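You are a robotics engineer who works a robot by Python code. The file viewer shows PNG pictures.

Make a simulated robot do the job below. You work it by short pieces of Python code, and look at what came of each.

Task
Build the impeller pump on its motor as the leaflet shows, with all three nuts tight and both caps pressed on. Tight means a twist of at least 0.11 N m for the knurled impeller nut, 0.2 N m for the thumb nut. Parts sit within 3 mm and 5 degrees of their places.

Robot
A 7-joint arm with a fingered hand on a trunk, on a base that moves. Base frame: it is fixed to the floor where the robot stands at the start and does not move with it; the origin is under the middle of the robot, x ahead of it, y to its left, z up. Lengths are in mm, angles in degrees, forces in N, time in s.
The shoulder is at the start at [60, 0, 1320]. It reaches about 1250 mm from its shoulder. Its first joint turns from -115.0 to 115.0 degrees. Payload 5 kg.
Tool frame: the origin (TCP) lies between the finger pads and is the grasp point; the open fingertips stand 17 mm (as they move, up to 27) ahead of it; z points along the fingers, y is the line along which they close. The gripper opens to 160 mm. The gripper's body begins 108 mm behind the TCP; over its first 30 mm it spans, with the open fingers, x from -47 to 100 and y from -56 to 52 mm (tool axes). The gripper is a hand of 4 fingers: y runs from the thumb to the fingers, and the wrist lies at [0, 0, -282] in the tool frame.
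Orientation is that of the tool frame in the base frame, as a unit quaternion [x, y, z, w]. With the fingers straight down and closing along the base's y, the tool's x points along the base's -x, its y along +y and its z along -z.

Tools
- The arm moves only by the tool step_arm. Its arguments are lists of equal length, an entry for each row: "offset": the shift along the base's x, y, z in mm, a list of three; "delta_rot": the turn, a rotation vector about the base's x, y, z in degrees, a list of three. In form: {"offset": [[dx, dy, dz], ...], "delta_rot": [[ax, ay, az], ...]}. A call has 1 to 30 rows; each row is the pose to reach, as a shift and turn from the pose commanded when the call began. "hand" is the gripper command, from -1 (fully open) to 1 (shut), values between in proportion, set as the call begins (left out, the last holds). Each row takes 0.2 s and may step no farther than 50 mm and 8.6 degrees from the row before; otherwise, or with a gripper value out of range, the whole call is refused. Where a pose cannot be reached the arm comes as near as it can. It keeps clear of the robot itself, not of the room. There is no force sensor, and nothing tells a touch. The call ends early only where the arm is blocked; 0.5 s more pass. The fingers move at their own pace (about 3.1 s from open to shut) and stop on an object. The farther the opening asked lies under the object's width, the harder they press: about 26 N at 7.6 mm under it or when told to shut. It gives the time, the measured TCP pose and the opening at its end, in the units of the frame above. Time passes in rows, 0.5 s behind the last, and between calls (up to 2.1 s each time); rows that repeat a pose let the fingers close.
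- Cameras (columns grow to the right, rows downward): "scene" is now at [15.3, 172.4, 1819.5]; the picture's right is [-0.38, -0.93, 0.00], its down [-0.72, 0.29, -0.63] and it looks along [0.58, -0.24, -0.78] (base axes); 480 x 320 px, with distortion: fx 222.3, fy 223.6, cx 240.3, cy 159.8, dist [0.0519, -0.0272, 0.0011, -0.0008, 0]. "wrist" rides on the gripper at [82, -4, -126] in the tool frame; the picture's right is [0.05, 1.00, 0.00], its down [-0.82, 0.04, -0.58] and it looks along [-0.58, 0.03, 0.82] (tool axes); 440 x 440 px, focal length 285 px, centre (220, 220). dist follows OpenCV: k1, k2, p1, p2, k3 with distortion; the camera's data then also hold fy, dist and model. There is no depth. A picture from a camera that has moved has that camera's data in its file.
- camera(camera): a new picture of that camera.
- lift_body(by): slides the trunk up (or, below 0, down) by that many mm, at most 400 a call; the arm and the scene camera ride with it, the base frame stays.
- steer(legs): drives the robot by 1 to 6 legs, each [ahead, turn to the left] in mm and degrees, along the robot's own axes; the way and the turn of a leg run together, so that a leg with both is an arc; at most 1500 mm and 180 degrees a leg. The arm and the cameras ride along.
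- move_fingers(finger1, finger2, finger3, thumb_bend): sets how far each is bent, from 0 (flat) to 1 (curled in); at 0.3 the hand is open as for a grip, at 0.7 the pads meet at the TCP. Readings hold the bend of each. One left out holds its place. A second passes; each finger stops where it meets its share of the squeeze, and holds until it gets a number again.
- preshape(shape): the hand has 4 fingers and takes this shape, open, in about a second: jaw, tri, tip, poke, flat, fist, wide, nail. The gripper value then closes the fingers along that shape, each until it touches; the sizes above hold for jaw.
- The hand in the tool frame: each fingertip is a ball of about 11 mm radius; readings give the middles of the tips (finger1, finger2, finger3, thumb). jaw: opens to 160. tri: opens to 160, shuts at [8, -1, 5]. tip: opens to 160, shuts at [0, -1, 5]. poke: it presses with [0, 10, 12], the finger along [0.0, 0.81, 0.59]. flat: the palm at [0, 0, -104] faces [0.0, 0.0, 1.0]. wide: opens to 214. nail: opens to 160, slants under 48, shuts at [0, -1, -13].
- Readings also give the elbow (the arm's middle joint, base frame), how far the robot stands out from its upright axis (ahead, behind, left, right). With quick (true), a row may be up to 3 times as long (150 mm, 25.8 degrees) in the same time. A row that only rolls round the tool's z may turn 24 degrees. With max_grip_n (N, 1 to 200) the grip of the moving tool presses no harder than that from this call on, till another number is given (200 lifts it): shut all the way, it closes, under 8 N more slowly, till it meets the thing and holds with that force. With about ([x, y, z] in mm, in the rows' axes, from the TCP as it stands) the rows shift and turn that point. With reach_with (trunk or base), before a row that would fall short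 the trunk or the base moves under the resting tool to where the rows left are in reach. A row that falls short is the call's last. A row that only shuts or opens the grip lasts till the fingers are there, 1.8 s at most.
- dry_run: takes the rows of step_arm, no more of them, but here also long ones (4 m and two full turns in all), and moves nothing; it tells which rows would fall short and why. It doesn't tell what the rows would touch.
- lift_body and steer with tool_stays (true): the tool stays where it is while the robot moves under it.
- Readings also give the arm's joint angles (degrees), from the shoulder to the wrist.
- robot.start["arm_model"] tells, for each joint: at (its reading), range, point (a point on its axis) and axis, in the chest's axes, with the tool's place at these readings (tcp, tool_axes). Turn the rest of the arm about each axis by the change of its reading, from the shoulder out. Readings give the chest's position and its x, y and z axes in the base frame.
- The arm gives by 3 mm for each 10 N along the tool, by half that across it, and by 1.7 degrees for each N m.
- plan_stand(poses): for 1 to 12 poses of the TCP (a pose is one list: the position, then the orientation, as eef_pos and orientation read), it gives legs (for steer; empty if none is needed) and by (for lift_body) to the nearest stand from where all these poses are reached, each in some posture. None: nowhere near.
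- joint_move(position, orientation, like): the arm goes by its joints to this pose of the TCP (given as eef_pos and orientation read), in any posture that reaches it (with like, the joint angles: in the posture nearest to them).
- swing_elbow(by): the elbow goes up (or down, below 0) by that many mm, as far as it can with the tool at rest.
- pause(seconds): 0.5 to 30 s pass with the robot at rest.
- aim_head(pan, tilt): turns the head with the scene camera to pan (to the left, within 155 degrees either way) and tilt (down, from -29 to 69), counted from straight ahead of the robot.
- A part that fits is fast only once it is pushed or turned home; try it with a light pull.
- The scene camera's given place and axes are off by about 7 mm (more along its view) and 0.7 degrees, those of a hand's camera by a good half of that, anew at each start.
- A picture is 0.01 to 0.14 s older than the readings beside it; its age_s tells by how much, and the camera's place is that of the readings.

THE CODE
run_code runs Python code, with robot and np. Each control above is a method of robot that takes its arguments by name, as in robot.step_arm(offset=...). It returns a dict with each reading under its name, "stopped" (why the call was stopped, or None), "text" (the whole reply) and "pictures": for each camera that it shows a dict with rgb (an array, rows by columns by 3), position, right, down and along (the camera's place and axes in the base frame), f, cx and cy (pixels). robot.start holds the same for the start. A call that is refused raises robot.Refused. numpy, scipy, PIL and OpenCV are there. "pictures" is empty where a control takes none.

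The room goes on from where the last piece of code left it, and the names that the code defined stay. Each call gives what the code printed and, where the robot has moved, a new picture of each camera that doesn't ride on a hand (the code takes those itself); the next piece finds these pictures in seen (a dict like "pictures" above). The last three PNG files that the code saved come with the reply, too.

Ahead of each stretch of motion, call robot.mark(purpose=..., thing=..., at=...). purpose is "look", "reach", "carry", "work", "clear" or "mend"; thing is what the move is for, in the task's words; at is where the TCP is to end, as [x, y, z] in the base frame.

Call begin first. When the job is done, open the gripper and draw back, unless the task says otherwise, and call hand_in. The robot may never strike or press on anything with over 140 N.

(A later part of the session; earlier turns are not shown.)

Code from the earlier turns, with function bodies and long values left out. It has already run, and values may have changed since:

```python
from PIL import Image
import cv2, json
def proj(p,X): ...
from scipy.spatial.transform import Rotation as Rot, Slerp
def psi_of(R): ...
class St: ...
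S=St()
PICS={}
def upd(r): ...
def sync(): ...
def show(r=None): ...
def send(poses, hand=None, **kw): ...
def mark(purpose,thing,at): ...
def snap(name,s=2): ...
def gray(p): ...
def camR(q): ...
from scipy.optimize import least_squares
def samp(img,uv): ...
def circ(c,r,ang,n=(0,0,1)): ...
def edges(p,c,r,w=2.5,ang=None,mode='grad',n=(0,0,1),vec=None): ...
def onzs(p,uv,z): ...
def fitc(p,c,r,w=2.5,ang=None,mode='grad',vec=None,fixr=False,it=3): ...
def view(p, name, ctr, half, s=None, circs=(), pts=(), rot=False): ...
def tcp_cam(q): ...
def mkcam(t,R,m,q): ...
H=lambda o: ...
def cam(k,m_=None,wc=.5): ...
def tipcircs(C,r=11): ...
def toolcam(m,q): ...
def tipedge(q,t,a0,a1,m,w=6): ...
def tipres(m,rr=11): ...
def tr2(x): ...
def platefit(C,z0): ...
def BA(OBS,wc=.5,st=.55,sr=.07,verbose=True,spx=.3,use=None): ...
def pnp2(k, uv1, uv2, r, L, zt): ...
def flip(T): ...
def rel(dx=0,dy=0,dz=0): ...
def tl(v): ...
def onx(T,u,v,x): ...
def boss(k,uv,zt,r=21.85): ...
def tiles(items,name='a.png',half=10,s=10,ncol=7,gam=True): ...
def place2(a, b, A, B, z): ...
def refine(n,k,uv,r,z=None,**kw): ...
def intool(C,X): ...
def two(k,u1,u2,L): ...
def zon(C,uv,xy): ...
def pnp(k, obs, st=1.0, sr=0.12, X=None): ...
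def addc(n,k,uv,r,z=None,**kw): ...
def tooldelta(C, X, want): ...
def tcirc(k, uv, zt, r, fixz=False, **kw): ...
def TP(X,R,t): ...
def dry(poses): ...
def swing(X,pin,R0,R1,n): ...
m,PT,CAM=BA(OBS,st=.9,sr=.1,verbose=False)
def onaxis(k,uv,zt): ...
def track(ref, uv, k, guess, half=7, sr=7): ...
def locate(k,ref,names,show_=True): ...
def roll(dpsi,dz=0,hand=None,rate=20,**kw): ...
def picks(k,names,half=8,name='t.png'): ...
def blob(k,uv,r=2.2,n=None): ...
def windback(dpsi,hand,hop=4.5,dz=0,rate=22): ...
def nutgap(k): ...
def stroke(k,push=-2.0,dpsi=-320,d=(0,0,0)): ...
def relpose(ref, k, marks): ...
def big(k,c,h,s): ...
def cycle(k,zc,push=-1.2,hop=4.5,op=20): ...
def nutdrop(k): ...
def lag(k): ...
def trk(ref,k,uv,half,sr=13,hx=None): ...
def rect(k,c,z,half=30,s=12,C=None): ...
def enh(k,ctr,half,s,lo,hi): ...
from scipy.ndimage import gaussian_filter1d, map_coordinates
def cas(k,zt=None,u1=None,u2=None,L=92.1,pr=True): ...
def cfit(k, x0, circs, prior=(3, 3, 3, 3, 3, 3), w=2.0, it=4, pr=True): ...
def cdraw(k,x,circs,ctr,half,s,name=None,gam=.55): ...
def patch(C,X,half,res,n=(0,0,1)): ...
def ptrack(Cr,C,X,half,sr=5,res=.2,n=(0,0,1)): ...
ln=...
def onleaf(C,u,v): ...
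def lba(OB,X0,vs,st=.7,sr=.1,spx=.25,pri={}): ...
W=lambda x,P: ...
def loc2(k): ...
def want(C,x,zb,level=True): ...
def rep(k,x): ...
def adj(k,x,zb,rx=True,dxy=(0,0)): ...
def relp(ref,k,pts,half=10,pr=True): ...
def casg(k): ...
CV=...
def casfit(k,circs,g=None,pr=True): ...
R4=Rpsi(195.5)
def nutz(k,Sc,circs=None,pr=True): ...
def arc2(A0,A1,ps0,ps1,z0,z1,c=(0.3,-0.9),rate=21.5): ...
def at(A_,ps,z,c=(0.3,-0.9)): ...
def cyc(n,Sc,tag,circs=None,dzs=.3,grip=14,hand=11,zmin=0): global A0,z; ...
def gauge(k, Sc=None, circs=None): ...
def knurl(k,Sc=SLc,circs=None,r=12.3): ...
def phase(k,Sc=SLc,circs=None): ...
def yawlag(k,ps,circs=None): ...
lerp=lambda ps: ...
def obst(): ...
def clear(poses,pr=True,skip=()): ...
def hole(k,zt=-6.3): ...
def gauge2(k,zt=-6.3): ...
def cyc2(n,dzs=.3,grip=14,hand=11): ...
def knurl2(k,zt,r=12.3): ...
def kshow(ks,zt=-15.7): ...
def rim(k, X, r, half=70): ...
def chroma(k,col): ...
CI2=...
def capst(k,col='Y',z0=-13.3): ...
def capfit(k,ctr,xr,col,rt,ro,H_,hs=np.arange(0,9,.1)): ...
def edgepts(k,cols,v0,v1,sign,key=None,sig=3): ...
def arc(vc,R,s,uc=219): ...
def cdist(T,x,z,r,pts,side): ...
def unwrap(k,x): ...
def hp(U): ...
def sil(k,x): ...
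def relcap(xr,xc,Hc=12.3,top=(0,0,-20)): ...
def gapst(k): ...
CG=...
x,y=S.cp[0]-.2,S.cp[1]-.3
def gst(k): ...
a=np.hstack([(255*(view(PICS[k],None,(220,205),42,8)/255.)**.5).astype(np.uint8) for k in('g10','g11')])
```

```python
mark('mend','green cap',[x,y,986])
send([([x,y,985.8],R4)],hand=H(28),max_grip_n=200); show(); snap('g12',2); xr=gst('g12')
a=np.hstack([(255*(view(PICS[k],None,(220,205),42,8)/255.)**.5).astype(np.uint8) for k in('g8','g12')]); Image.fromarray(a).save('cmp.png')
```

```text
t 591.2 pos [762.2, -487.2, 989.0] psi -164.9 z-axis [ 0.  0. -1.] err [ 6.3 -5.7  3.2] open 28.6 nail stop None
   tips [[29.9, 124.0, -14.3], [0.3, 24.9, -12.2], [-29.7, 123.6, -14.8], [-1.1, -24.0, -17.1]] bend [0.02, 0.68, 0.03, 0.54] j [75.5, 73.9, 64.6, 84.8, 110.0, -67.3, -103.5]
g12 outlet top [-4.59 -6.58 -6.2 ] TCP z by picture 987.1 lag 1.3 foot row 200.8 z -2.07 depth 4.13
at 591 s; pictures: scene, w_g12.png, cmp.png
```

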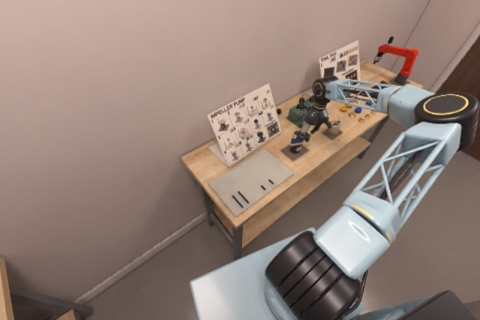

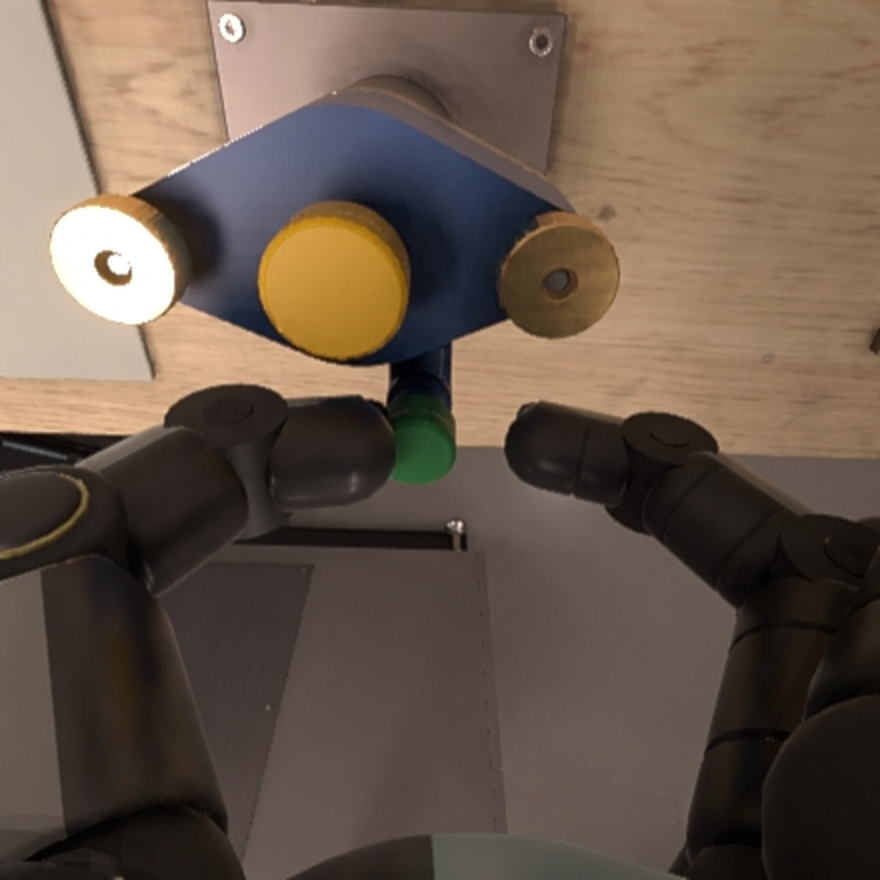

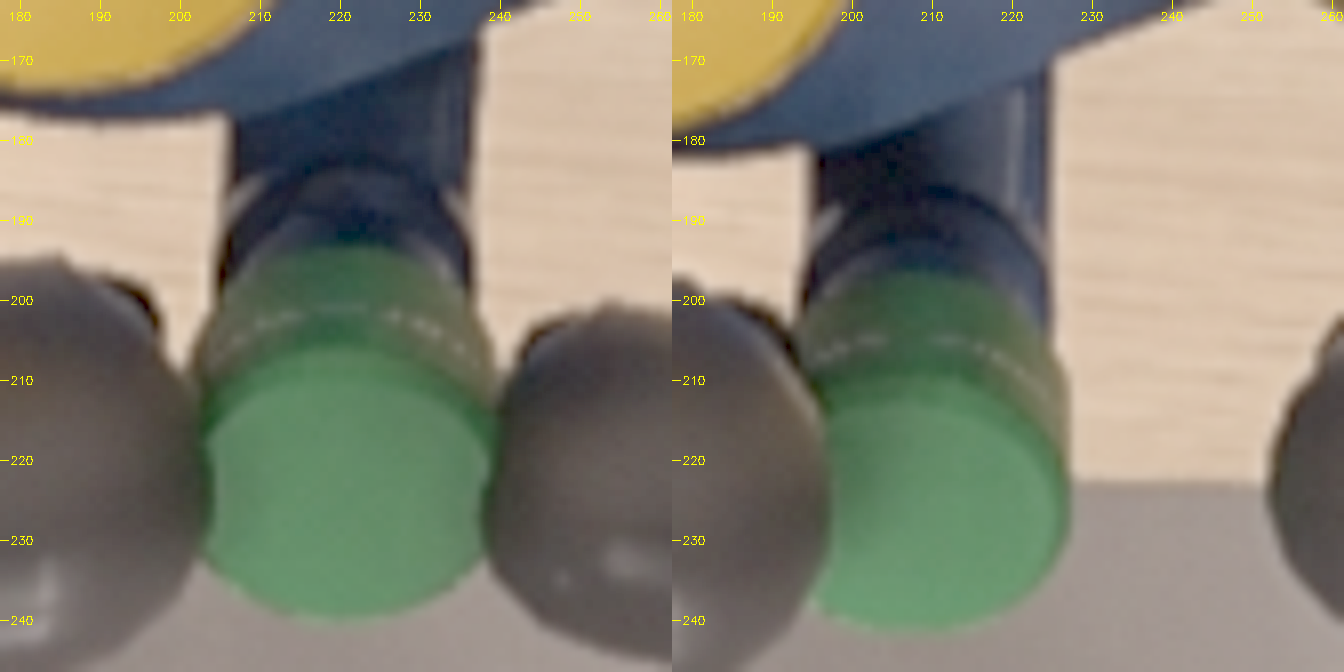

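```python
b0=np.array([x,y,985.8]); ex=R4.apply([1,0,0]); ey=R4.apply([0,1,0])
mark('mend','green cap',b0+6.5*ex)
send([(b0+2.5*ex,R4),(b0+4.5*ex,R4),(b0+6.5*ex,R4)]); show(); snap('g13',2); xr=gst('g13')
a=np.hstack([(255*(view(PICS[k],None,(215,210),48,8)/255.)**.5).astype(np.uint8) for k in('g12','g13')]); Image.fromarray(a).save('cmp.png')
```

```text
t 592.1 pos [762.1, -488.0, 990.1] psi -164.8 z-axis [-0.  0. -1.] err [-0.1 -8.2  4.3] open 29.5 nail stop None
   tips [[29.4, 125.0, -15.1], [0.3, 24.9, -12.2], [-30.4, 124.4, -14.8], [-0.2, -26.0, -15.6]] bend [0.02, 0.68, 0.02, 0.53] j [75.2, 74.0, 64.6, 84.2, 110.1, -67.7, -103.8]
g13 outlet top [-4.67 -8.47 -3.94] TCP z by picture 989.4 lag 3.6 foot row 193.5 z 5.36 depth 9.30
at 592 s; pictures: scene, w_g13.png, cmp.png
```

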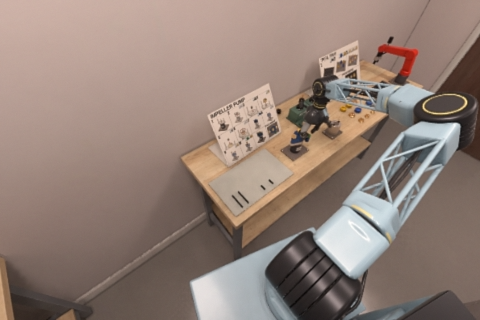

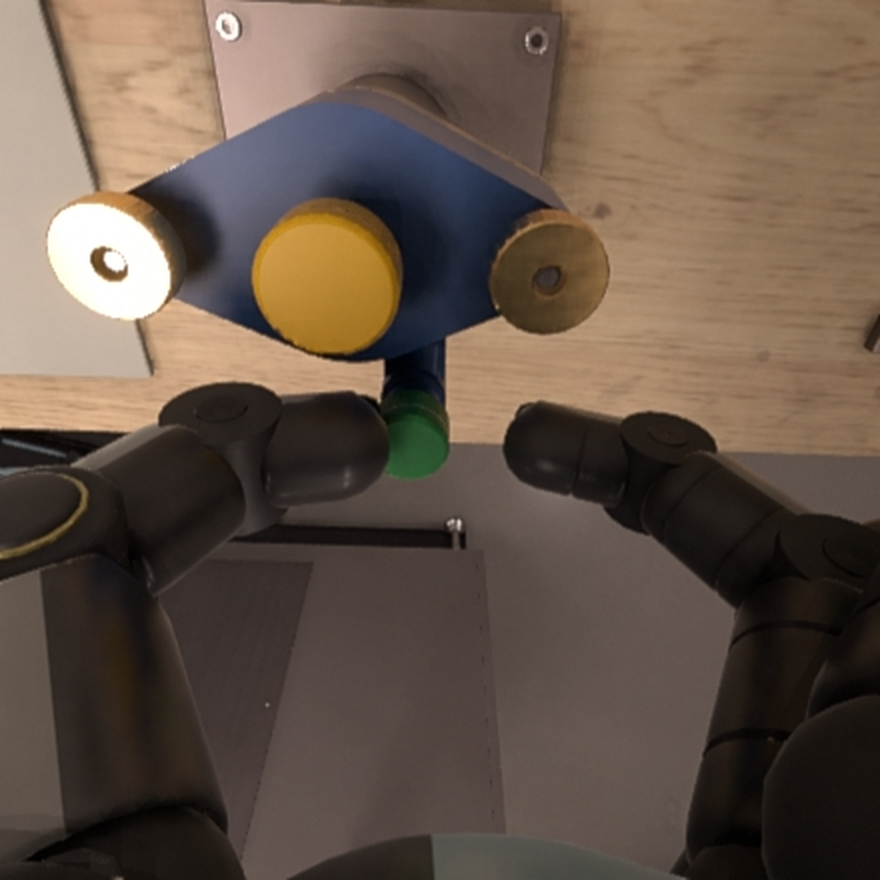

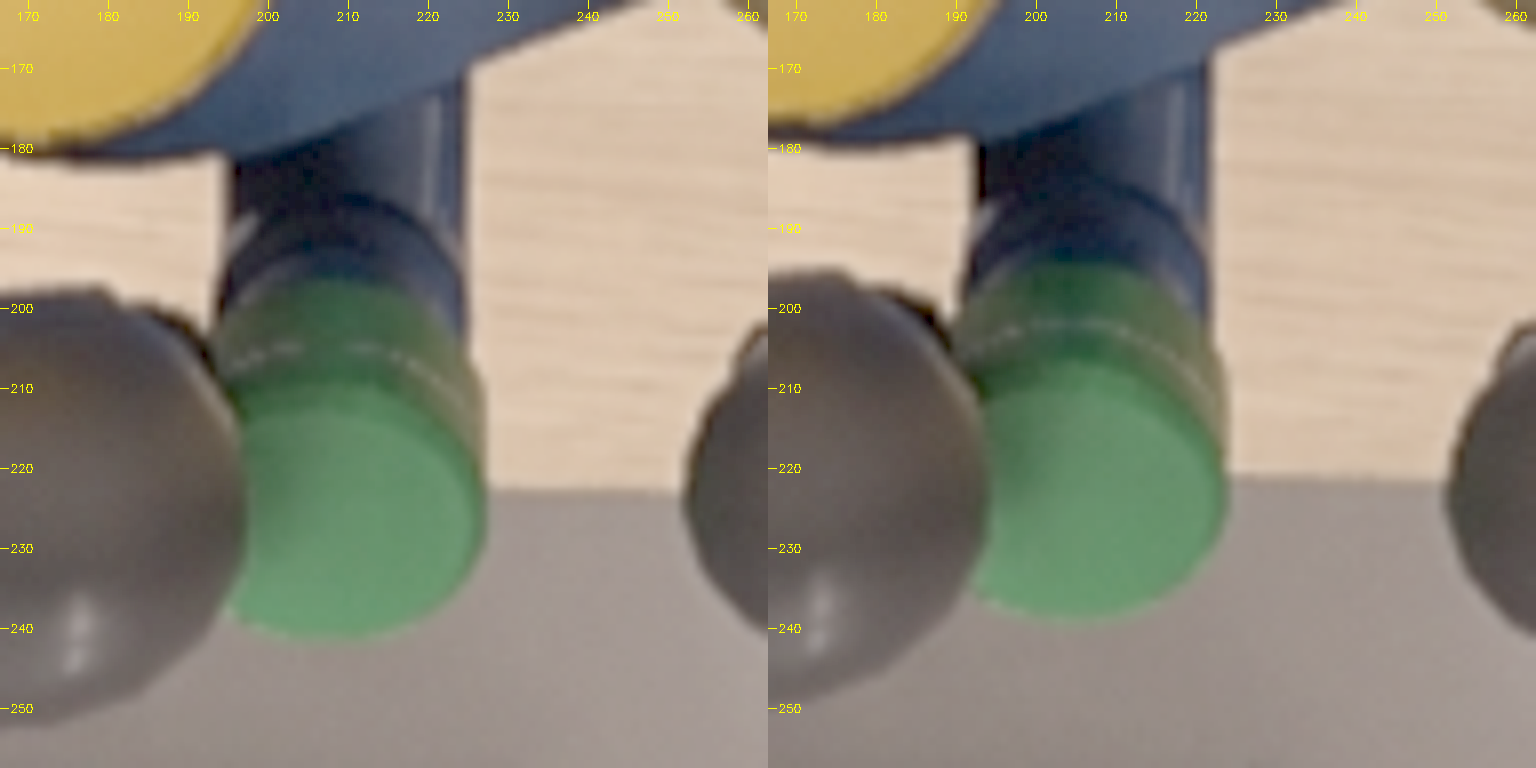

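```python
mark('mend','green cap',[x,y,999])
cur=S.cp.copy()
send([(cur+2*ey+[0,0,5],R4),(cur+1*ey-2*ex+[0,0,10],R4),(b0-.8*ex+[0,0,13.5],R4),(b0-.8*ex+[0,0,13],R4)]); show(); snap('g14',2); xr=gst('g14')
a=np.hstack([(255*(view(PICS[k],None,(215,205),48,8)/255.)**.5).astype(np.uint8) for k in('g13','g14')]); Image.fromarray(a).save('cmp.png')
```

```text
t 593.4 pos [755.8, -483.4, 1000.3] psi -164.6 z-axis [-0.    0.01 -1.  ] err [ 0.6 -1.7  1.5] open 30.6 nail stop None
   tips [[29.4, 125.0, -15.1], [0.3, 24.9, -12.2], [-30.4, 124.4, -14.8], [0.2, -27.7, -13.1]] bend [0.02, 0.68, 0.02, 0.54] j [76.1, 73.0, 65.1, 85.9, 110.6, -67.7, -103.4]
g14 outlet top [-0.68 -0.78  6.38] TCP z by picture 999.7 lag 0.9 foot row 186.9 z 5.29 depth -1.09
at 593 s; pictures: scene, w_g14.png, cmp.png
```

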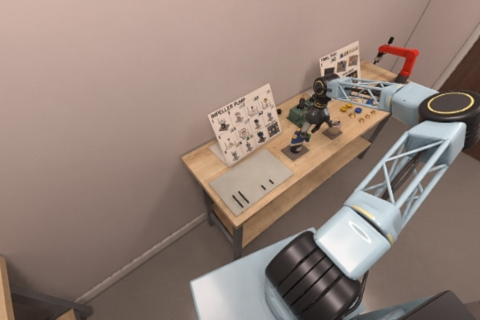

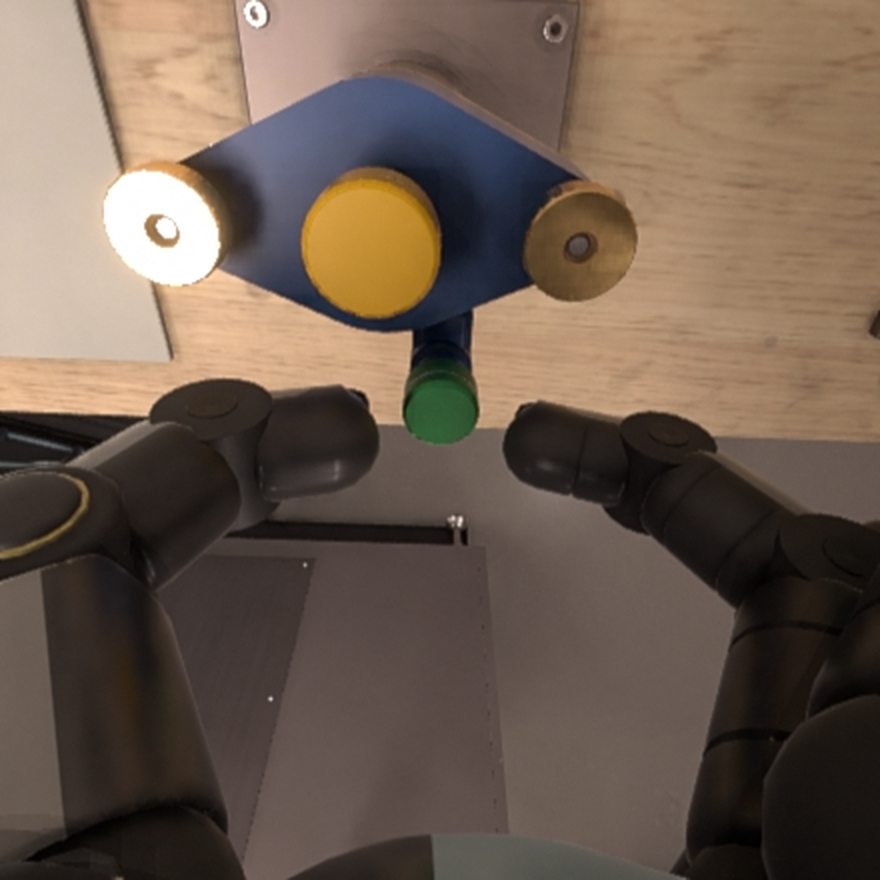

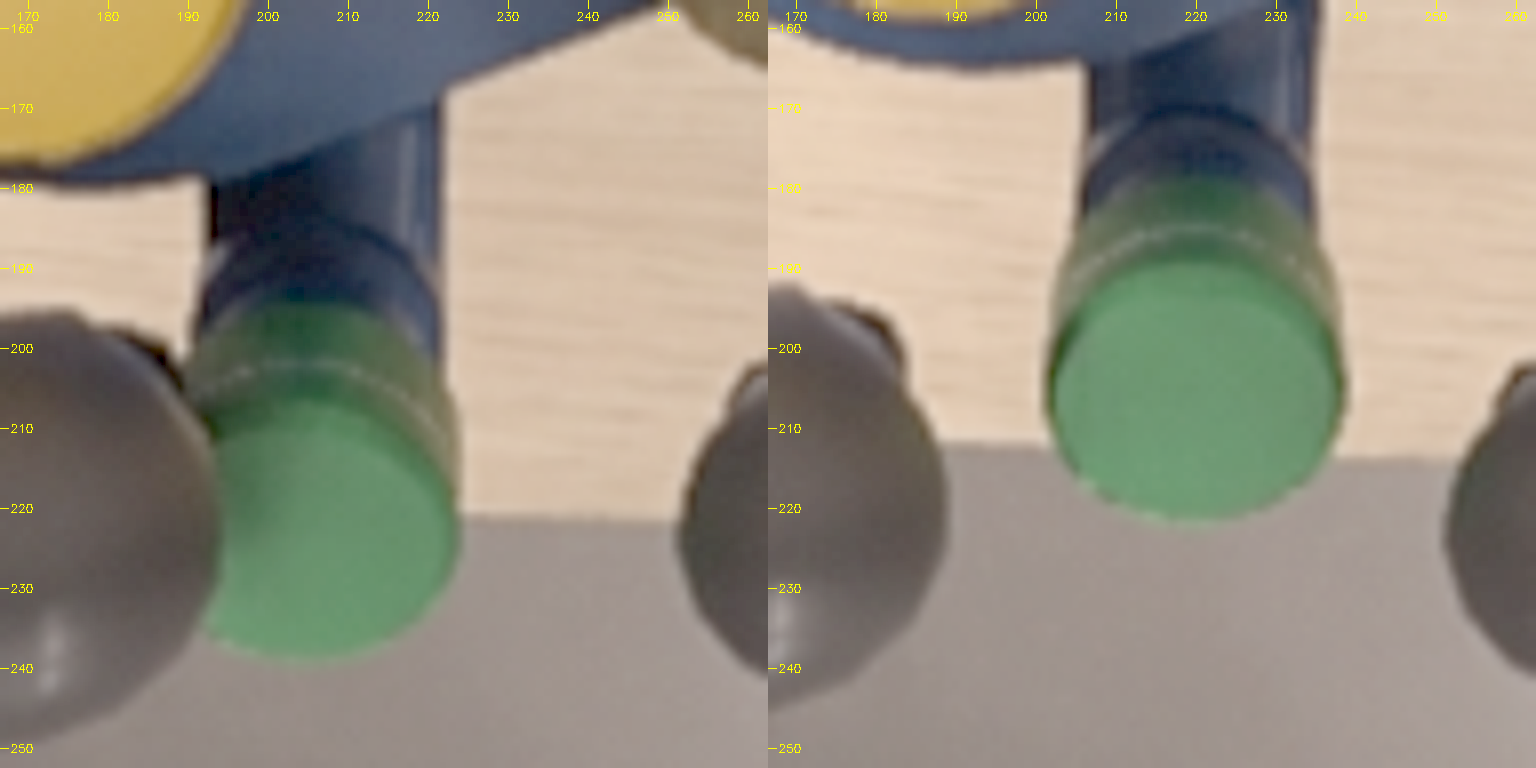

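```python
def capz(k,xr,ctr,circs,hs):
    T=toolcam(m,PICS[k]); img=np.asarray(PICS[k]['rgb']).astype(float); b=cv2.GaussianBlur(img,(0,0),.6)
    G=np.sqrt(np.sqrt((cv2.Sobel(b,-1,1,0)**2+cv2.Sobel(b,-1,0,1)**2).sum(2)))
    o=Rot.from_rotvec(np.radians(xr[3:])).inv().apply(T['position']-xr[:3])-np.r_[ctr,0]; a0=np.degrees(np.arctan2(o[1],o[0])); out=[]
    for z,r,an in circs:
        an=np.radians(np.array(an,float)+a0); v=[]
        for h in hs:
            u=proj(T,W(xr,np.stack([ctr[0]+r*np.cos(an),ctr[1]+r*np.sin(an),z-h+0*an],1))); v.append(map_coordinates(G,[u[:,1],u[:,0]],order=3).mean())
        out.append(round(hs[int(np.argmax(v))],1))
    return out
for k in('g13','g14'):
    xr=casfit(k,CG[:5],pr=True)
    print('  green top over casing top (far rim, foot):',capz(k,xr,(16.45,44.2),[(1.1,10.1,range(140,221,5)),(12.2,10.1,range(-40,41,5))],np.arange(14,22,.1)))
for k in('g6','g7','g8','g14'):
    xr=casfit(k,CG[:5],pr=False)
    print(k,'yellow top over casing top (far rim, foot):',capz(k,xr,(0,0),[(1.1,14.15,range(130,231,5)),(12.2,14.15,range(-40,41,5))],np.arange(21,30,.1)))
k='g14'; xr=casfit(k,CG[:5],pr=False)
GMw=[((16.45,44.2,-18+1.1),10.1,range(0,360,10)),((16.45,44.2,-18+12.2),10.1,range(200,340,10)),((0,0,-25+1.1),14.15,range(0,360,10)),((0,0,-25+12.2),14.15,range(200,340,10))]
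cdraw(k,xr,GMw,(200,150),80,6,'cmp.png')
```

```text
g13 pose [ 38.95 -25.4    8.61  -0.87   0.14  88.67] sd [0.02 0.02 0.06 0.13 0.07 0.04] dr [-0.27  0.01  0.27 -0.   -0.04] res 0.21
  green top over casing top (far rim, foot): [np.float64(17.8), np.float64(17.5)]
g14 pose [ 43.12 -17.37  18.73  -0.33  -0.05  89.23] sd [0.02 0.01 0.05 0.11 0.14 0.05] dr [ 0.13 -0.08  0.06  0.05 -0.04] res 0.20
  green top over casing top (far rim, foot): [np.float64(17.8), np.float64(16.5)]
g6 yellow top over casing top (far rim, foot): [np.float64(27.1), np.float64(25.3)]
g7 yellow top over casing top (far rim, foot): [np.float64(26.5), np.float64(24.7)]
g8 yellow top over casing top (far rim, foot): [np.float64(26.7), np.float64(24.9)]
g14 yellow top over casing top (far rim, foot): [np.float64(26.7), np.float64(25.2)]
at 593 s; pictures: cmp.png
```

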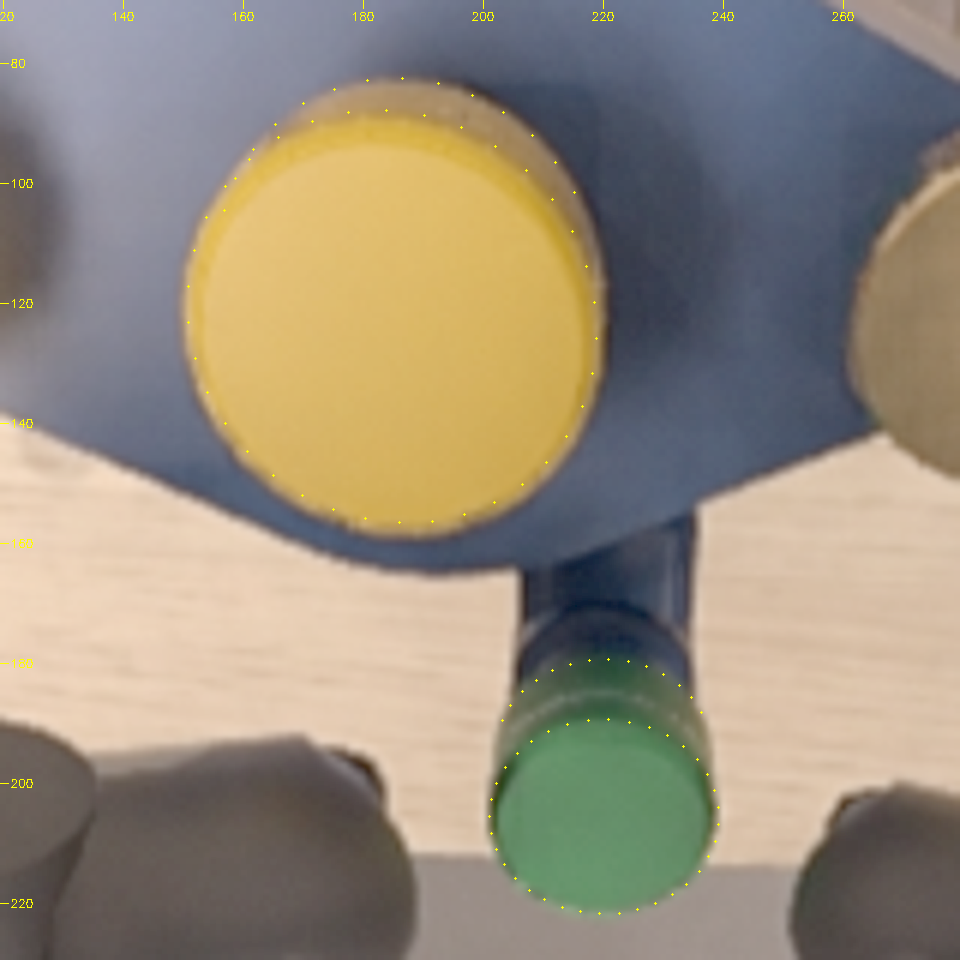

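```python
ks=[k for k in PICS if not k.endswith('c')]
for k in ks[-75:]:
    q=PICS[k]
    if 'tcp' in q and np.hypot(q['tcp'][0]-785,q['tcp'][1]+455)<70: print(k,np.round(q['tcp']),round(psi_of(q['R'])),end=' | ')
a=np.hstack([(255*(view(PICS[k],None,c,48,6)/255.)**.7).astype(np.uint8) for k,c in(('n0',(234,176)),('n4',(220,196)),('g8',(182,133)))]); Image.fromarray(a).save('cmp.png')
```

```text
y0 [ 804. -497.  996.] 159 | y1g [ 806. -496.  996.] 53 | y1 [ 805. -498.  994.] 159 | y2g [ 806. -496.  995.] 52 | y2 [ 804. -499.  995.] 159 | y3g [ 806. -496.  995.] 53 | y3 [ 804. -497.  993.] 159 | y4g [ 806. -496.  995.] 53 | y4 [ 804. -499.  992.] 159 | y5g [ 806. -496.  994.] 53 | y5 [ 803. -498.  993.] 159 | y6g [ 807. -495.  992.] 53 | y6 [ 804. -498.  992.] 159 | y7g [ 805. -496.  994.] 53 | y7 [ 803. -497.  992.] 159 | y8g [ 804. -496.  994.] 53 | y8 [ 804. -498.  991.] 159 | y9g [ 805. -497.  993.] 53 | y9 [ 804. -498.  992.] 159 | y10g [ 805. -496.  991.] 53 | y10 [ 804. -499.  991.] 159 | y11g [ 806. -496.  993.] 53 | y11 [ 803. -498.  990.] 159 | y12g [ 806. -497.  992.] 53 | y12 [ 804. -497.  990.] 159 | y13g [ 804. -497.  990.] 52 | y13 [ 804. -498.  990.] 159 | z0g [ 804. -498.  992.] 53 | z0 [ 805. -498.  982.] 159 | z1 [ 804. -498.  981.] 159 | z2 [ 803. -497.  982.] 127 | z3 [ 805. -497.  981.] 96 | z4 [ 803. -497.  981.] 159 | z5 [ 803. -498.  981.] 159 | z6 [ 802. -494.  982.] 127 | z7 [ 804. -498.  982.] 127 | z8 [ 804. -498.  982.] 127 | z9 [ 804. -497.  982.] 108 | z10 [ 804. -495.  982.] 102 | z11 [ 804. -493.  981.] 97 | z12 [ 779. -410.  982.] 150 | z13 [ 779. -410.  981.] 150 | z14 [ 779. -410.  981.] 144 | A5 [ 792. -451. 1008.] 106 | A6 [ 790. -454.  999.] 106 | A7 [ 793. -452.  998.] 106 | A8 [ 792. -452.  994.] 106 | A9 [ 791. -452.  991.] 106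 | B0 [ 792. -434.  990.] 106 | B1 [ 792. -431.  994.] 106 | n5 [ 792. -453.  995.] 106 | n6 [ 792. -454.  996.] 106 | n7 [ 795. -454. 1000.] 106 | n8 [ 791. -454. 1011.] 106 | n9 [ 791. -454. 1011.] 106 | n10 [ 792. -455. 1006.] 106 | n11 [ 792. -454.  999.] 106 | n12 [ 794. -454.  995.] 106 | n13 [ 793. -453.  993.] 106 | n14 [ 793. -453.  993.] 106 | n15 [ 792. -455.  995.] 106 | n16 [ 792. -454.  998.] 106 | g7 [ 757. -483.  995.] -165 | g8 [ 756. -481.  986.] -165 | g9 [ 756. -482.  984.] -165 | g10 [ 758. -481.  983.] -165 | g11 [ 763. -479.  990.] -164 | g12 [ 762. -487.  989.] -165 | g13 [ 762. -488.  990.] -165 | g14 [ 756. -483. 1000.] -165 |
at 593 s; pictures: cmp.png
```

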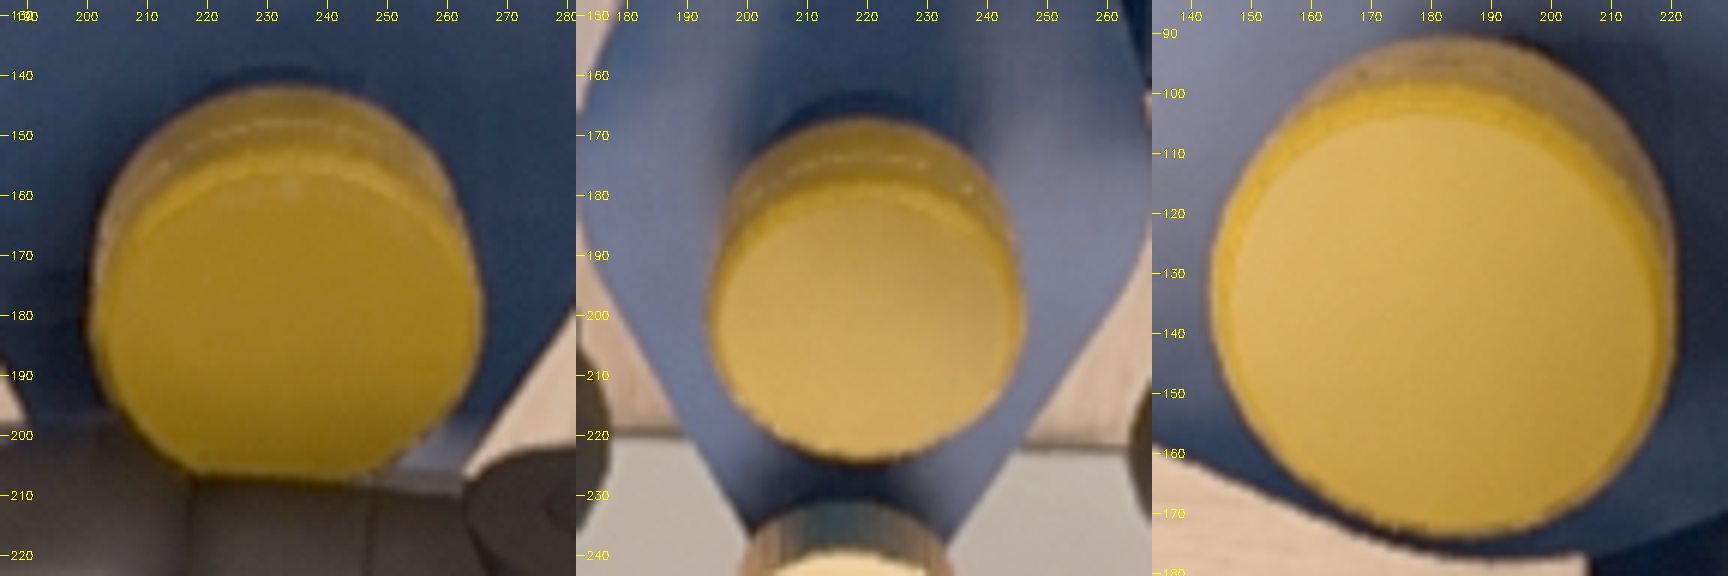

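```python
names='n1x n1y n1z n2x n2y n2z rh rn rc iz ri ro ox oy oz ori oro yx yy yz yrt yr yc yf gx gy gz grt gr gc gf'.split()
p0=dict(n1x=45.8,n1y=.6,n1z=-15.6,n2x=-46.5,n2y=.2,n2z=-15.6,rh=3.7,rn=12.15,rc=29.43,iz=-20,ri=8.5,ro=11.55,ox=16.3,oy=44.15,oz=-12.5,ori=4.62,oro=7.33,yx=0,yy=0,yz=-25.7,yrt=12.9,yr=14.3,yc=1.3,yf=12.3,gx=16.4,gy=44.2,gz=-17.6,grt=8.8,gr=10.1,gc=1.3,gf=12.3)
FE=dict(rim=lambda p:((0,0,0),p['rc'],'rim'),h1=lambda p:((p['n1x'],p['n1y'],p['n1z']),p['rh'],'all'),h2=lambda p:((p['n2x'],p['n2y'],p['n2z']),p['rh'],'all'),
 o1=lambda p:((p['n1x'],p['n1y'],p['n1z']),p['rn'],'far'),o2=lambda p:((p['n2x'],p['n2y'],p['n2z']),p['rn'],'far'),
 ii=lambda p:((0,0,p['iz']),p['ri'],'all'),io=lambda p:((0,0,p['iz']),p['ro'],'all'),oi=lambda p:((p['ox'],p['oy'],p['oz']),p['ori'],'all'),oo=lambda p:((p['ox'],p['oy'],p['oz']),p['oro'],'far'),
 yt=lambda p:((p['yx'],p['yy'],p['yz']),p['yrt'],'near'),yb=lambda p:((p['yx'],p['yy'],p['yz']+p['yc']),p['yr'],'far'),yn=lambda p:((p['yx'],p['yy'],p['yz']+p['yc']),p['yr'],'near'),yf=lambda p:((p['yx'],p['yy'],p['yz']+p['yf']),p['yr'],'near'),
 gt=lambda p:((p['gx'],p['gy'],p['gz']),p['grt'],'near'),gb=lambda p:((p['gx'],p['gy'],p['gz']+p['gc']),p['gr'],'far'),gn=lambda p:((p['gx'],p['gy'],p['gz']+p['gc']),p['gr'],'near'),gf=lambda p:((p['gx'],p['gy'],p['gz']+p['gf']),p['gr'],'near'))
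NUT=['rim','h1','h2','o1','o2']; YY=['yt','yb','yn','yf']
US={'n4':NUT+['oi','oo']+YY,'n0':['rim','h1','o1','oi','oo','yt','yn','yf'],'n9':NUT+['oi','oo'],'n16':NUT+['oi','oo','yb','yf','yt','yn'],'g6':NUT+YY,'g7':NUT+YY,'g8':NUT+YY,'g14':NUT+YY+['gt','gb','gn','gf'],'g13':NUT+YY+['gb','gf'],
    'z5':['rim','ii','io','oi','oo','h2','o2'],'z9':['rim','ii','io','oi','oo','h2','o2'],'z12':['rim','ii','io','oi','oo','h1','o1'],'z14':['rim','ii','io','oi','oo','h1','o1']}
X={}
for k in US:
    cs=CG[:5] if k[0]=='g' else CI2 if k[0]=='n' else CV
    X[k]=casfit(k,cs,pr=False)
TT={k:toolcam(m,PICS[k]) for k in US}
def extract(p,w):
    D=[]
    for k in US:
        img=np.asarray(PICS[k]['rgb']).astype(float); T=TT[k]; x=X[k]
        for f in US[k]:
            c,r,mode=FE[f](p); o=Rot.from_rotvec(np.radians(x[3:])).inv().apply(T['position']-x[:3])-c; a0=np.degrees(np.arctan2(o[1],o[0]))
            an={'all':np.arange(0,360,10.),'far':a0+np.arange(105,256,6.),'near':a0+np.arange(-66,67,6.),'rim':np.r_[np.arange(74,107,3.),-np.arange(74,107,3.)]}[mode]; a=np.radians(an)
            P=lambda a:np.array(c)+np.stack([r*np.cos(a),r*np.sin(a),0*a],1)
            u=proj(T,W(x,P(a))); t=proj(T,W(x,P(a+.01)))-u; t/=np.linalg.norm(t,axis=1)[:,None]; nn=np.stack([t[:,1],-t[:,0]],1)
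            s=np.arange(-w,w+.01,.05); Q=u[:,None]+s[None,:,None]*nn[:,None]
            g_=np.linalg.norm(samp(img,Q+.6*nn[:,None])-samp(img,Q-.6*nn[:,None]),axis=2); j=g_.argmax(1); ok=(j>0)&(j<len(s)-1)&(u>3).all(1)&(u<436).all(1)
            if ok.sum()>=4: D.append((k,f,a[ok],Q[np.arange(len(j)),j][ok],nn[ok],np.sqrt(np.minimum(g_.max(1)[ok]/15,1.5))))
    return D
KS=list(US)
def resid(v,D,split=False):
    p=dict(zip(names,v[:len(names)])); Xv={k:v[len(names)+6*i:len(names)+6*i+6] for i,k in enumerate(KS)}; o=[]
    for k,f,a,q,nn,wt in D:
        c,r,_=FE[f](p); o.append(np.sum((proj(TT[k],W(Xv[k],np.array(c)+np.stack([r*np.cos(a),r*np.sin(a),0*a],1)))-q)*nn,1)*wt/.2)
    if split: return o
    pr_=[(p[n]-p0[n])/1.5 for n in names]+[(p['rc']-29.43)/.02,(p['n1y']-p['n2y']-.4)/.02,(p['yc']-p['gc'])/.1,(p['yf']-p['gf'])/.1]
    for k in KS:
        g=casg(k); pr_+=list((Xv[k]-g)/[2,2,1,.3,.3,.5])
    return np.r_[np.concatenate(o),pr_]
p=dict(p0)
for w in(1.4,1.0):
    D=extract(p,w); v0=np.r_[[p[n] for n in names],np.concatenate([X[k] for k in KS])]
    o=least_squares(resid,v0,args=(D,),loss='soft_l1',max_nfev=15); p=dict(zip(names,o.x))
    for i,k in enumerate(KS): X[k]=o.x[len(names)+6*i:len(names)+6*i+6]
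sd=np.sqrt(np.diag(np.linalg.inv(o.jac.T@o.jac)))
print({n:(round(float(p[n]),2),round(float(sd[i]),2)) for i,n in enumerate(names)}); print('res',np.median(np.abs(o.fun))*.2)
print('yellow proud',p['iz']-p['yz'],'depth',p['yz']+p['yf']-p['iz'],'green proud',p['oz']-p['gz'],'depth',p['gz']+p['gf']-p['oz'])
```

```text
{'n1x': (45.68, 0.05), 'n1y': (0.27, 0.03), 'n1z': (-15.16, 0.12), 'n2x': (-46.41, 0.08), 'n2y': (-0.13, 0.03), 'n2z': (-15.59, 0.1), 'rh': (3.65, 0.01), 'rn': (12.24, 0.02), 'rc': (29.43, 0.02), 'iz': (-19.59, 0.07), 'ri': (8.57, 0.02), 'ro': (11.5, 0.02), 'ox': (16.28, 0.06), 'oy': (44.02, 0.05), 'oz': (-11.91, 0.07), 'ori': (4.54, 0.01), 'oro': (7.3, 0.02), 'yx': (0.47, 0.05), 'yy': (-0.36, 0.03), 'yz': (-27.09, 0.13), 'yrt': (12.98, 0.03), 'yr': (14.17, 0.02), 'yc': (1.23, 0.09), 'yf': (13.3, 0.1), 'gx': (16.1, 0.05), 'gy': (43.6, 0.39), 'gz': (-19.15, 0.61), 'grt': (9.18, 0.08), 'gr': (10.09, 0.06), 'gc': (1.71, 0.16), 'gf': (13.24, 0.15)}
res 0.20397427619008954
yellow proud 7.4910136354547525 depth 5.805483550434307 green proud 7.234656778972145 depth 6.0067644235983355
at 593 s; pictures: none, as the robot has not moved
```

```python
for k in('A5','A6','A7','A8','A9','B0','n5','n11','n12','n13','n14','n15','n16'):
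    q=PICS[k]; l=min(S.log,key=lambda l:np.linalg.norm(l[2]-q['tcp'])); print('cmd z %.1f read %.1f'%(l[0][2],l[2][2]),end='  '); cp_=S.cp.copy(); S.cp=l[0]
    try: gapst(k)
    except Exception as e: print(e)
    S.cp=cp_
import os; print(sorted([f for f in os.listdir('.') if f.endswith('.png') and not f.startswith('w_')]))
print([k for k in ks if 'tcp' not in PICS[k] or k.lower().startswith('l')])
```

```text
cmd z 1007.0 read 1008.5  A5 TCP z by picture 1007.9 lag 0.9 inlet xy [ 2.24 -0.44] rows: inlet base 161.3 cap foot 179.6 gap 18.3
cmd z 997.0 read 998.8  A6 TCP z by picture 999.6 lag 2.6 inlet xy [ 0.88 -2.83] rows: inlet base 169.7 cap foot 180.7 gap 11.0
cmd z 997.6 read 997.6  A7 TCP z by picture 998.4 lag 0.8 inlet xy [ 2.1  -0.94] rows: inlet base 168.9 cap foot 179.7 gap 10.8
cmd z 989.6 read 993.5  A8 TCP z by picture 994.0 lag 4.4 inlet xy [ 1.66 -0.8 ] rows: inlet base 173.2 cap foot 179.7 gap 6.5
cmd z 983.6 read 991.4  A9 TCP z by picture 992.0 lag 8.4 inlet xy [ 2.35 -0.96] rows: inlet base 173.8 cap foot 180.7 gap 6.9
cmd z 979.6 read 989.6  B0 TCP z by picture 989.3 lag 9.7 inlet xy [19.31  5.37] rows: inlet base 145.7 cap foot 196.4 gap 50.7
cmd z 994.4 read 995.3  n5 TCP z by picture 994.9 lag 0.5 inlet xy [-0.92 -0.85] rows: inlet base 176.7 cap foot 183.7 gap 7.0
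cmd z 996.5 read 998.9  n11 TCP z by picture 997.7 lag 1.2 inlet xy [ 0.01 -1.06] rows: inlet base 173.0 cap foot 182.6 gap 9.6
cmd z 991.5 read 994.7  n12 TCP z by picture 995.3 lag 3.8 inlet xy [-0.34 -1.14] rows: inlet base 175.6 cap foot 184.6 gap 9.0
cmd z 988.5 read 993.3  n13 TCP z by picture 993.8 lag 5.3 inlet xy [-0.68 -1.39] rows: inlet base 177.5 cap foot 184.7 gap 7.2
cmd z 987.0 read 993.0  n14 TCP z by picture 993.4 lag 6.4 inlet xy [-0.32 -1.49] rows: inlet base 177.2 cap foot 184.7 gap 7.5
cmd z 996.8 read 995.2  n15 TCP z by picture 995.8 lag -1.0 inlet xy [-0.39 -1.67] rows: inlet base 175.2 cap foot 182.6 gap 7.4
cmd z 998.3 read 998.2  n16 TCP z by picture 998.2 lag -0.1 inlet xy [-0.9  -1.05] rows: inlet base 174.1 cap foot 180.7 gap 6.6
['a.png', 'a3.png', 'b.png', 'b1.png', 'b3.png', 'b4.png', 'c.png', 'c0.png', 'c1.png', 'cmp.png', 'cmp2.png', 'l1.png', 'l2.png', 's.png', 'scene.png', 't.png', 'w.png']
['l0', 'l1', 'l2', 'l3', 'l4a', 'l4b', 'l5', 'l6a', 'l6b', 'l7a', 'l7b', 'l8']
at 593 s; pictures: none, as the robot has not moved
```

```python
for k in ['l0','l1','l2','l3','l5','l8']: print(k,np.round(PICS[k].get('tcp',[0,0,0])),np.asarray(PICS[k]['rgb']).shape)
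print([k for k in ks][:60])
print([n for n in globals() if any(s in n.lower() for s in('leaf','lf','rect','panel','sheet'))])
```

```text
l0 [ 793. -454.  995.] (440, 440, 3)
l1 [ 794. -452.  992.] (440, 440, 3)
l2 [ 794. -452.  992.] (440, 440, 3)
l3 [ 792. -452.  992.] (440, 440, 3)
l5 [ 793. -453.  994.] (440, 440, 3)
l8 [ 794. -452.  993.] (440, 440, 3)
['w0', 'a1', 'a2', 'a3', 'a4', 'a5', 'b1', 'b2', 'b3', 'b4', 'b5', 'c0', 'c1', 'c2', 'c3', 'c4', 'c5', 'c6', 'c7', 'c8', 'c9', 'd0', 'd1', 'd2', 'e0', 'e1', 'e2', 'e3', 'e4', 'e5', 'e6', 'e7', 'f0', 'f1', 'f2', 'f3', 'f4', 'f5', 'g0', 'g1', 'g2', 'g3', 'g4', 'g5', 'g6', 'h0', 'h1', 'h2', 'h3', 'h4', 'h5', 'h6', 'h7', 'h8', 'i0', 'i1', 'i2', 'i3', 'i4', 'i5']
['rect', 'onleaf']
at 593 s; pictures: none, as the robot has not moved
```

View /tmp/none.png

```text
The path /tmp/none.png does not exist. Please provide a valid path.
```

```python
L0=np.array([820,-57,856.]); eu=np.array([135,-401,0.]); eu/=np.linalg.norm(eu); n_=ln/np.linalg.norm(ln); ev=np.cross(n_,eu); ev*=np.sign(ev[2]); eu=eu-n_*(eu@n_); eu/=np.linalg.norm(eu)
L0=L0-n_*((L0-np.array([887.5,-257.5,856]))@n_)
def lrect(k,u0,u1,v0,v1,s=6):
    C=cam(k); U,V=np.meshgrid(np.arange(u0,u1,1/s),np.arange(v1,v0,-1/s)); P=L0+U.ravel()[:,None]*eu+V.ravel()[:,None]*ev
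    uv=proj(C,P).astype(np.float32).reshape(U.shape+(2,)); return cv2.remap(np.asarray(C['rgb']).astype(np.uint8),uv[...,0],uv[...,1],cv2.INTER_CUBIC)
res=[]
for k in ks:
    try:
        C=cam(k); P=L0+np.array([[265,55],[266,55],[265,56]])@np.array([eu,ev]); u=proj(C,P)
        if (u>25).all() and (u<415).all() and (P[0]-C['position'])@C['along']>0: res.append((round(abs(np.cross(u[1]-u[0],u[2]-u[0]))**.5,2),k,np.round(u[0]).astype(int).tolist()))
    except Exception as e: pass
res.sort(reverse=True); print(res[:60])
top=[r[1] for r in res if r[2][1]<190 or r[2][1]>290][:12]
ims=[lrect(k,210,330,0,115,3) for k in top]
for im,k in zip(ims,top): cv2.putText(im,k,(5,15),0,.5,(255,0,0),1)
while len(ims)%4: ims.append(ims[0]*0)
Image.fromarray(np.vstack([np.hstack(ims[i:i+4]) for i in range(0,len(ims),4)])).save('cmp.png')
```

```text
[(np.float64(1.09), 'v5', [41, 241]), (np.float64(1.08), 'v4', [42, 244]), (np.float64(1.06), 'o7', [33, 186]), (np.float64(1.05), 's0', [34, 186]), (np.float64(1.05), 'B0', [32, 233]), (np.float64(1.04), 'o4', [27, 255]), (np.float64(1.04), 'n0', [33, 225]), (np.float64(1.04), 'i9', [27, 252]), (np.float64(1.04), 'B1', [33, 225]), (np.float64(1.01), 'i8', [31, 250]), (np.float64(1.0), 'i7', [34, 248]), (np.float64(1.0), 'i6', [34, 248]), (np.float64(1.0), 'A9', [33, 243]), (np.float64(0.99), 'm1', [34, 242]), (np.float64(0.99), 'k7', [35, 246]), (np.float64(0.99), 'A8', [35, 242]), (np.float64(0.98), 'm5', [35, 246]), (np.float64(0.98), 'k6', [36, 244]), (np.float64(0.97), 'n6', [37, 241]), (np.float64(0.97), 'n5', [38, 241]), (np.float64(0.97), 'A7', [38, 239]), (np.float64(0.97), 'A6', [36, 239]), (np.float64(0.96), 'q4', [41, 243]), (np.float64(0.96), 'n7', [40, 240]), (np.float64(0.96), 'k5', [39, 242]), (np.float64(0.96), 'k4', [41, 238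]), (np.float64(0.96), 'h5', [39, 242]), (np.float64(0.95), 'n3', [42, 236]), (np.float64(0.95), 'n2', [40, 235]), (np.float64(0.95), 'j1', [42, 236]), (np.float64(0.94), 'n14', [51, 235]), (np.float64(0.94), 'n13', [51, 235]), (np.float64(0.94), 'n1', [41, 233]), (np.float64(0.94), 'i0', [43, 238]), (np.float64(0.94), 'e0', [355, 237]), (np.float64(0.94), 'A5', [43, 231]), (np.float64(0.93), 'q3', [48, 236]), (np.float64(0.93), 'n9', [43, 232]), (np.float64(0.93), 'n8', [43, 232]), (np.float64(0.93), 'n4', [44, 231]), (np.float64(0.93), 'n15', [51, 234]), (np.float64(0.93), 'n12', [52, 234]), (np.float64(0.92), 'n16', [53, 232]), (np.float64(0.92), 'n11', [53, 231]), (np.float64(0.91), 'z9', [34, 278]), (np.float64(0.91), 'k8', [47, 232]), (np.float64(0.9), 'n10', [56, 227]), (np.float64(0.88), 's7', [44, 279]), (np.float64(0.88), 'q5', [52, 221]), (np.float64(0.87), 'z10', [55, 287]), (np.float64(0.87), 'u9g', [164, 294]), (np.float64(0.87), 'u8g', [163, 294]), (np.float64(0.87), 'u7g', [164, 293]), (np.float64(0.87), 'u6g', [164, 292]), (np.float64(0.87), 'u14g', [162, 294]), (np.float64(0.87), 'u13g', [164, 296]), (np.float64(0.87), 'u12g', [165, 294]), (np.float64(0.87), 'u11g', [164, 295]), (np.float64(0.87), 'u10g', [164, 294]), (np.float64(0.87), 'q2', [57, 224])]
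at 593 s; pictures: cmp.png
```

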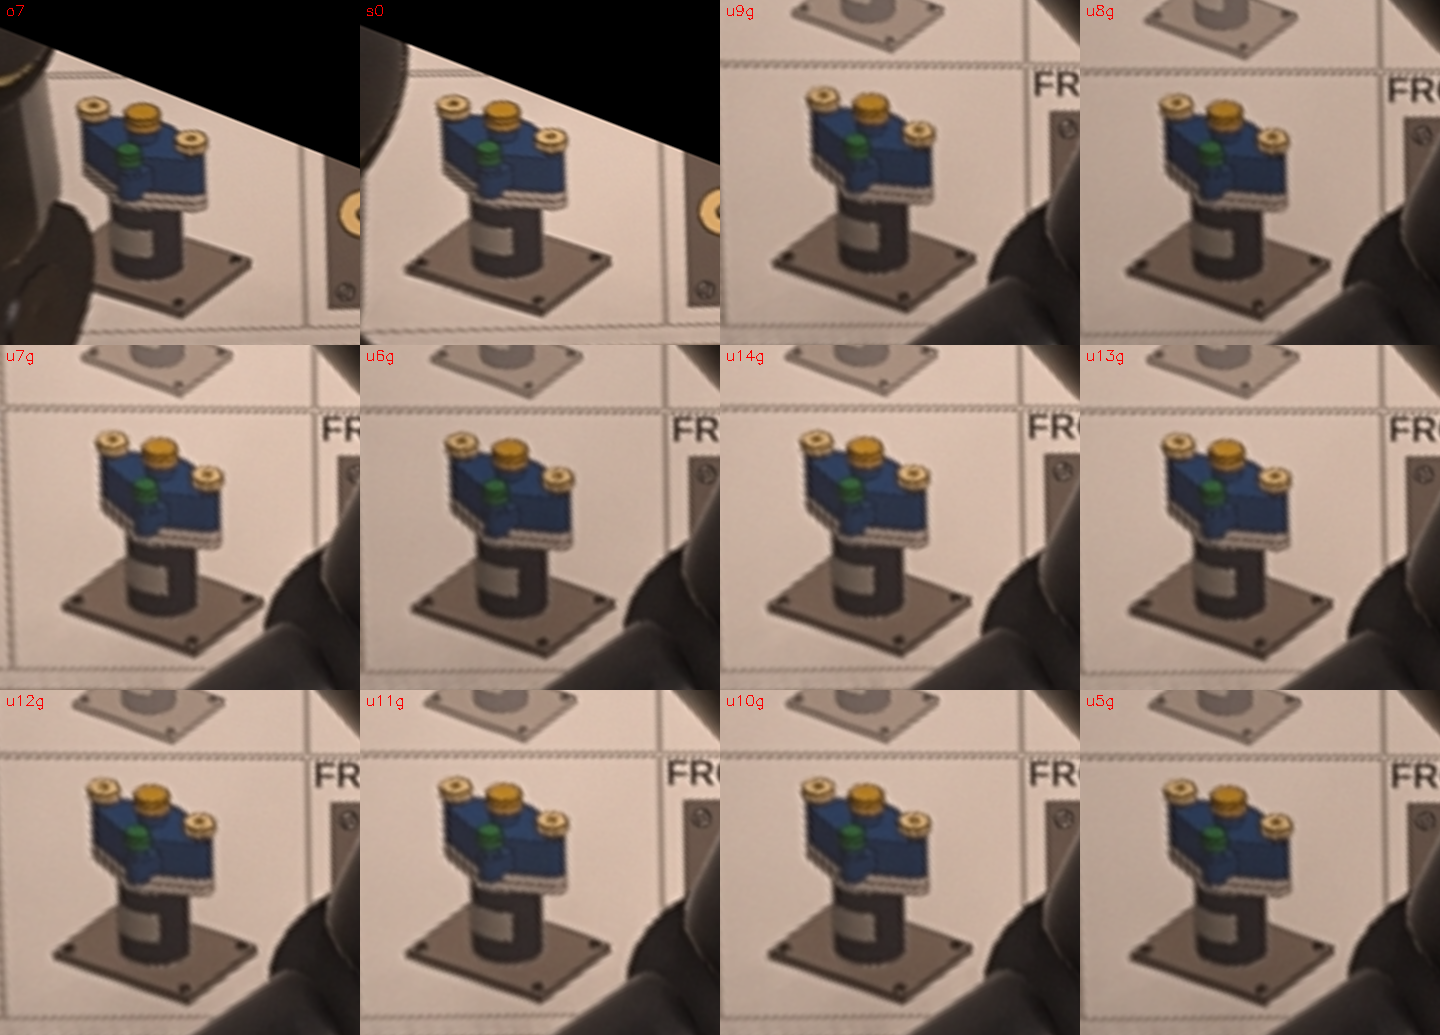

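```python
b1=b0-1.3*ex; x,y=b1[:2]
mark('work','green cap',[x,y,984])
send([([x,y,z],R4) for z in (992,986,983.4)],hand=H(26)); show(); snap('G0',2); xr=gst('G0')
a=np.hstack([(255*(view(PICS[k],None,(220,210),42,8)/255.)**.5).astype(np.uint8) for k in('g9','G0')]); Image.fromarray(a).save('cmp.png')
```

```text
t 594.3 pos [756.4, -482.3, 983.8] psi -164.7 z-axis [-0.    0.01 -1.  ] err [ 1.7 -0.4  0.4] open 25.1 nail stop None
   tips [[29.4, 123.0, -14.6], [0.1, 23.3, -12.0], [-30.4, 124.4, -14.8], [-0.1, -25.4, -14.5]] bend [0.02, 0.69, 0.02, 0.54] j [75.7, 74.0, 64.3, 85.7, 109.8, -66.8, -103.2]
G0 outlet top [-0.73 -1.31 -9.93] TCP z by picture 983.4 lag -0.0 foot row 192.8 z -0.71 depth 9.21
at 594 s; pictures: scene, w_G0.png, cmp.png
```

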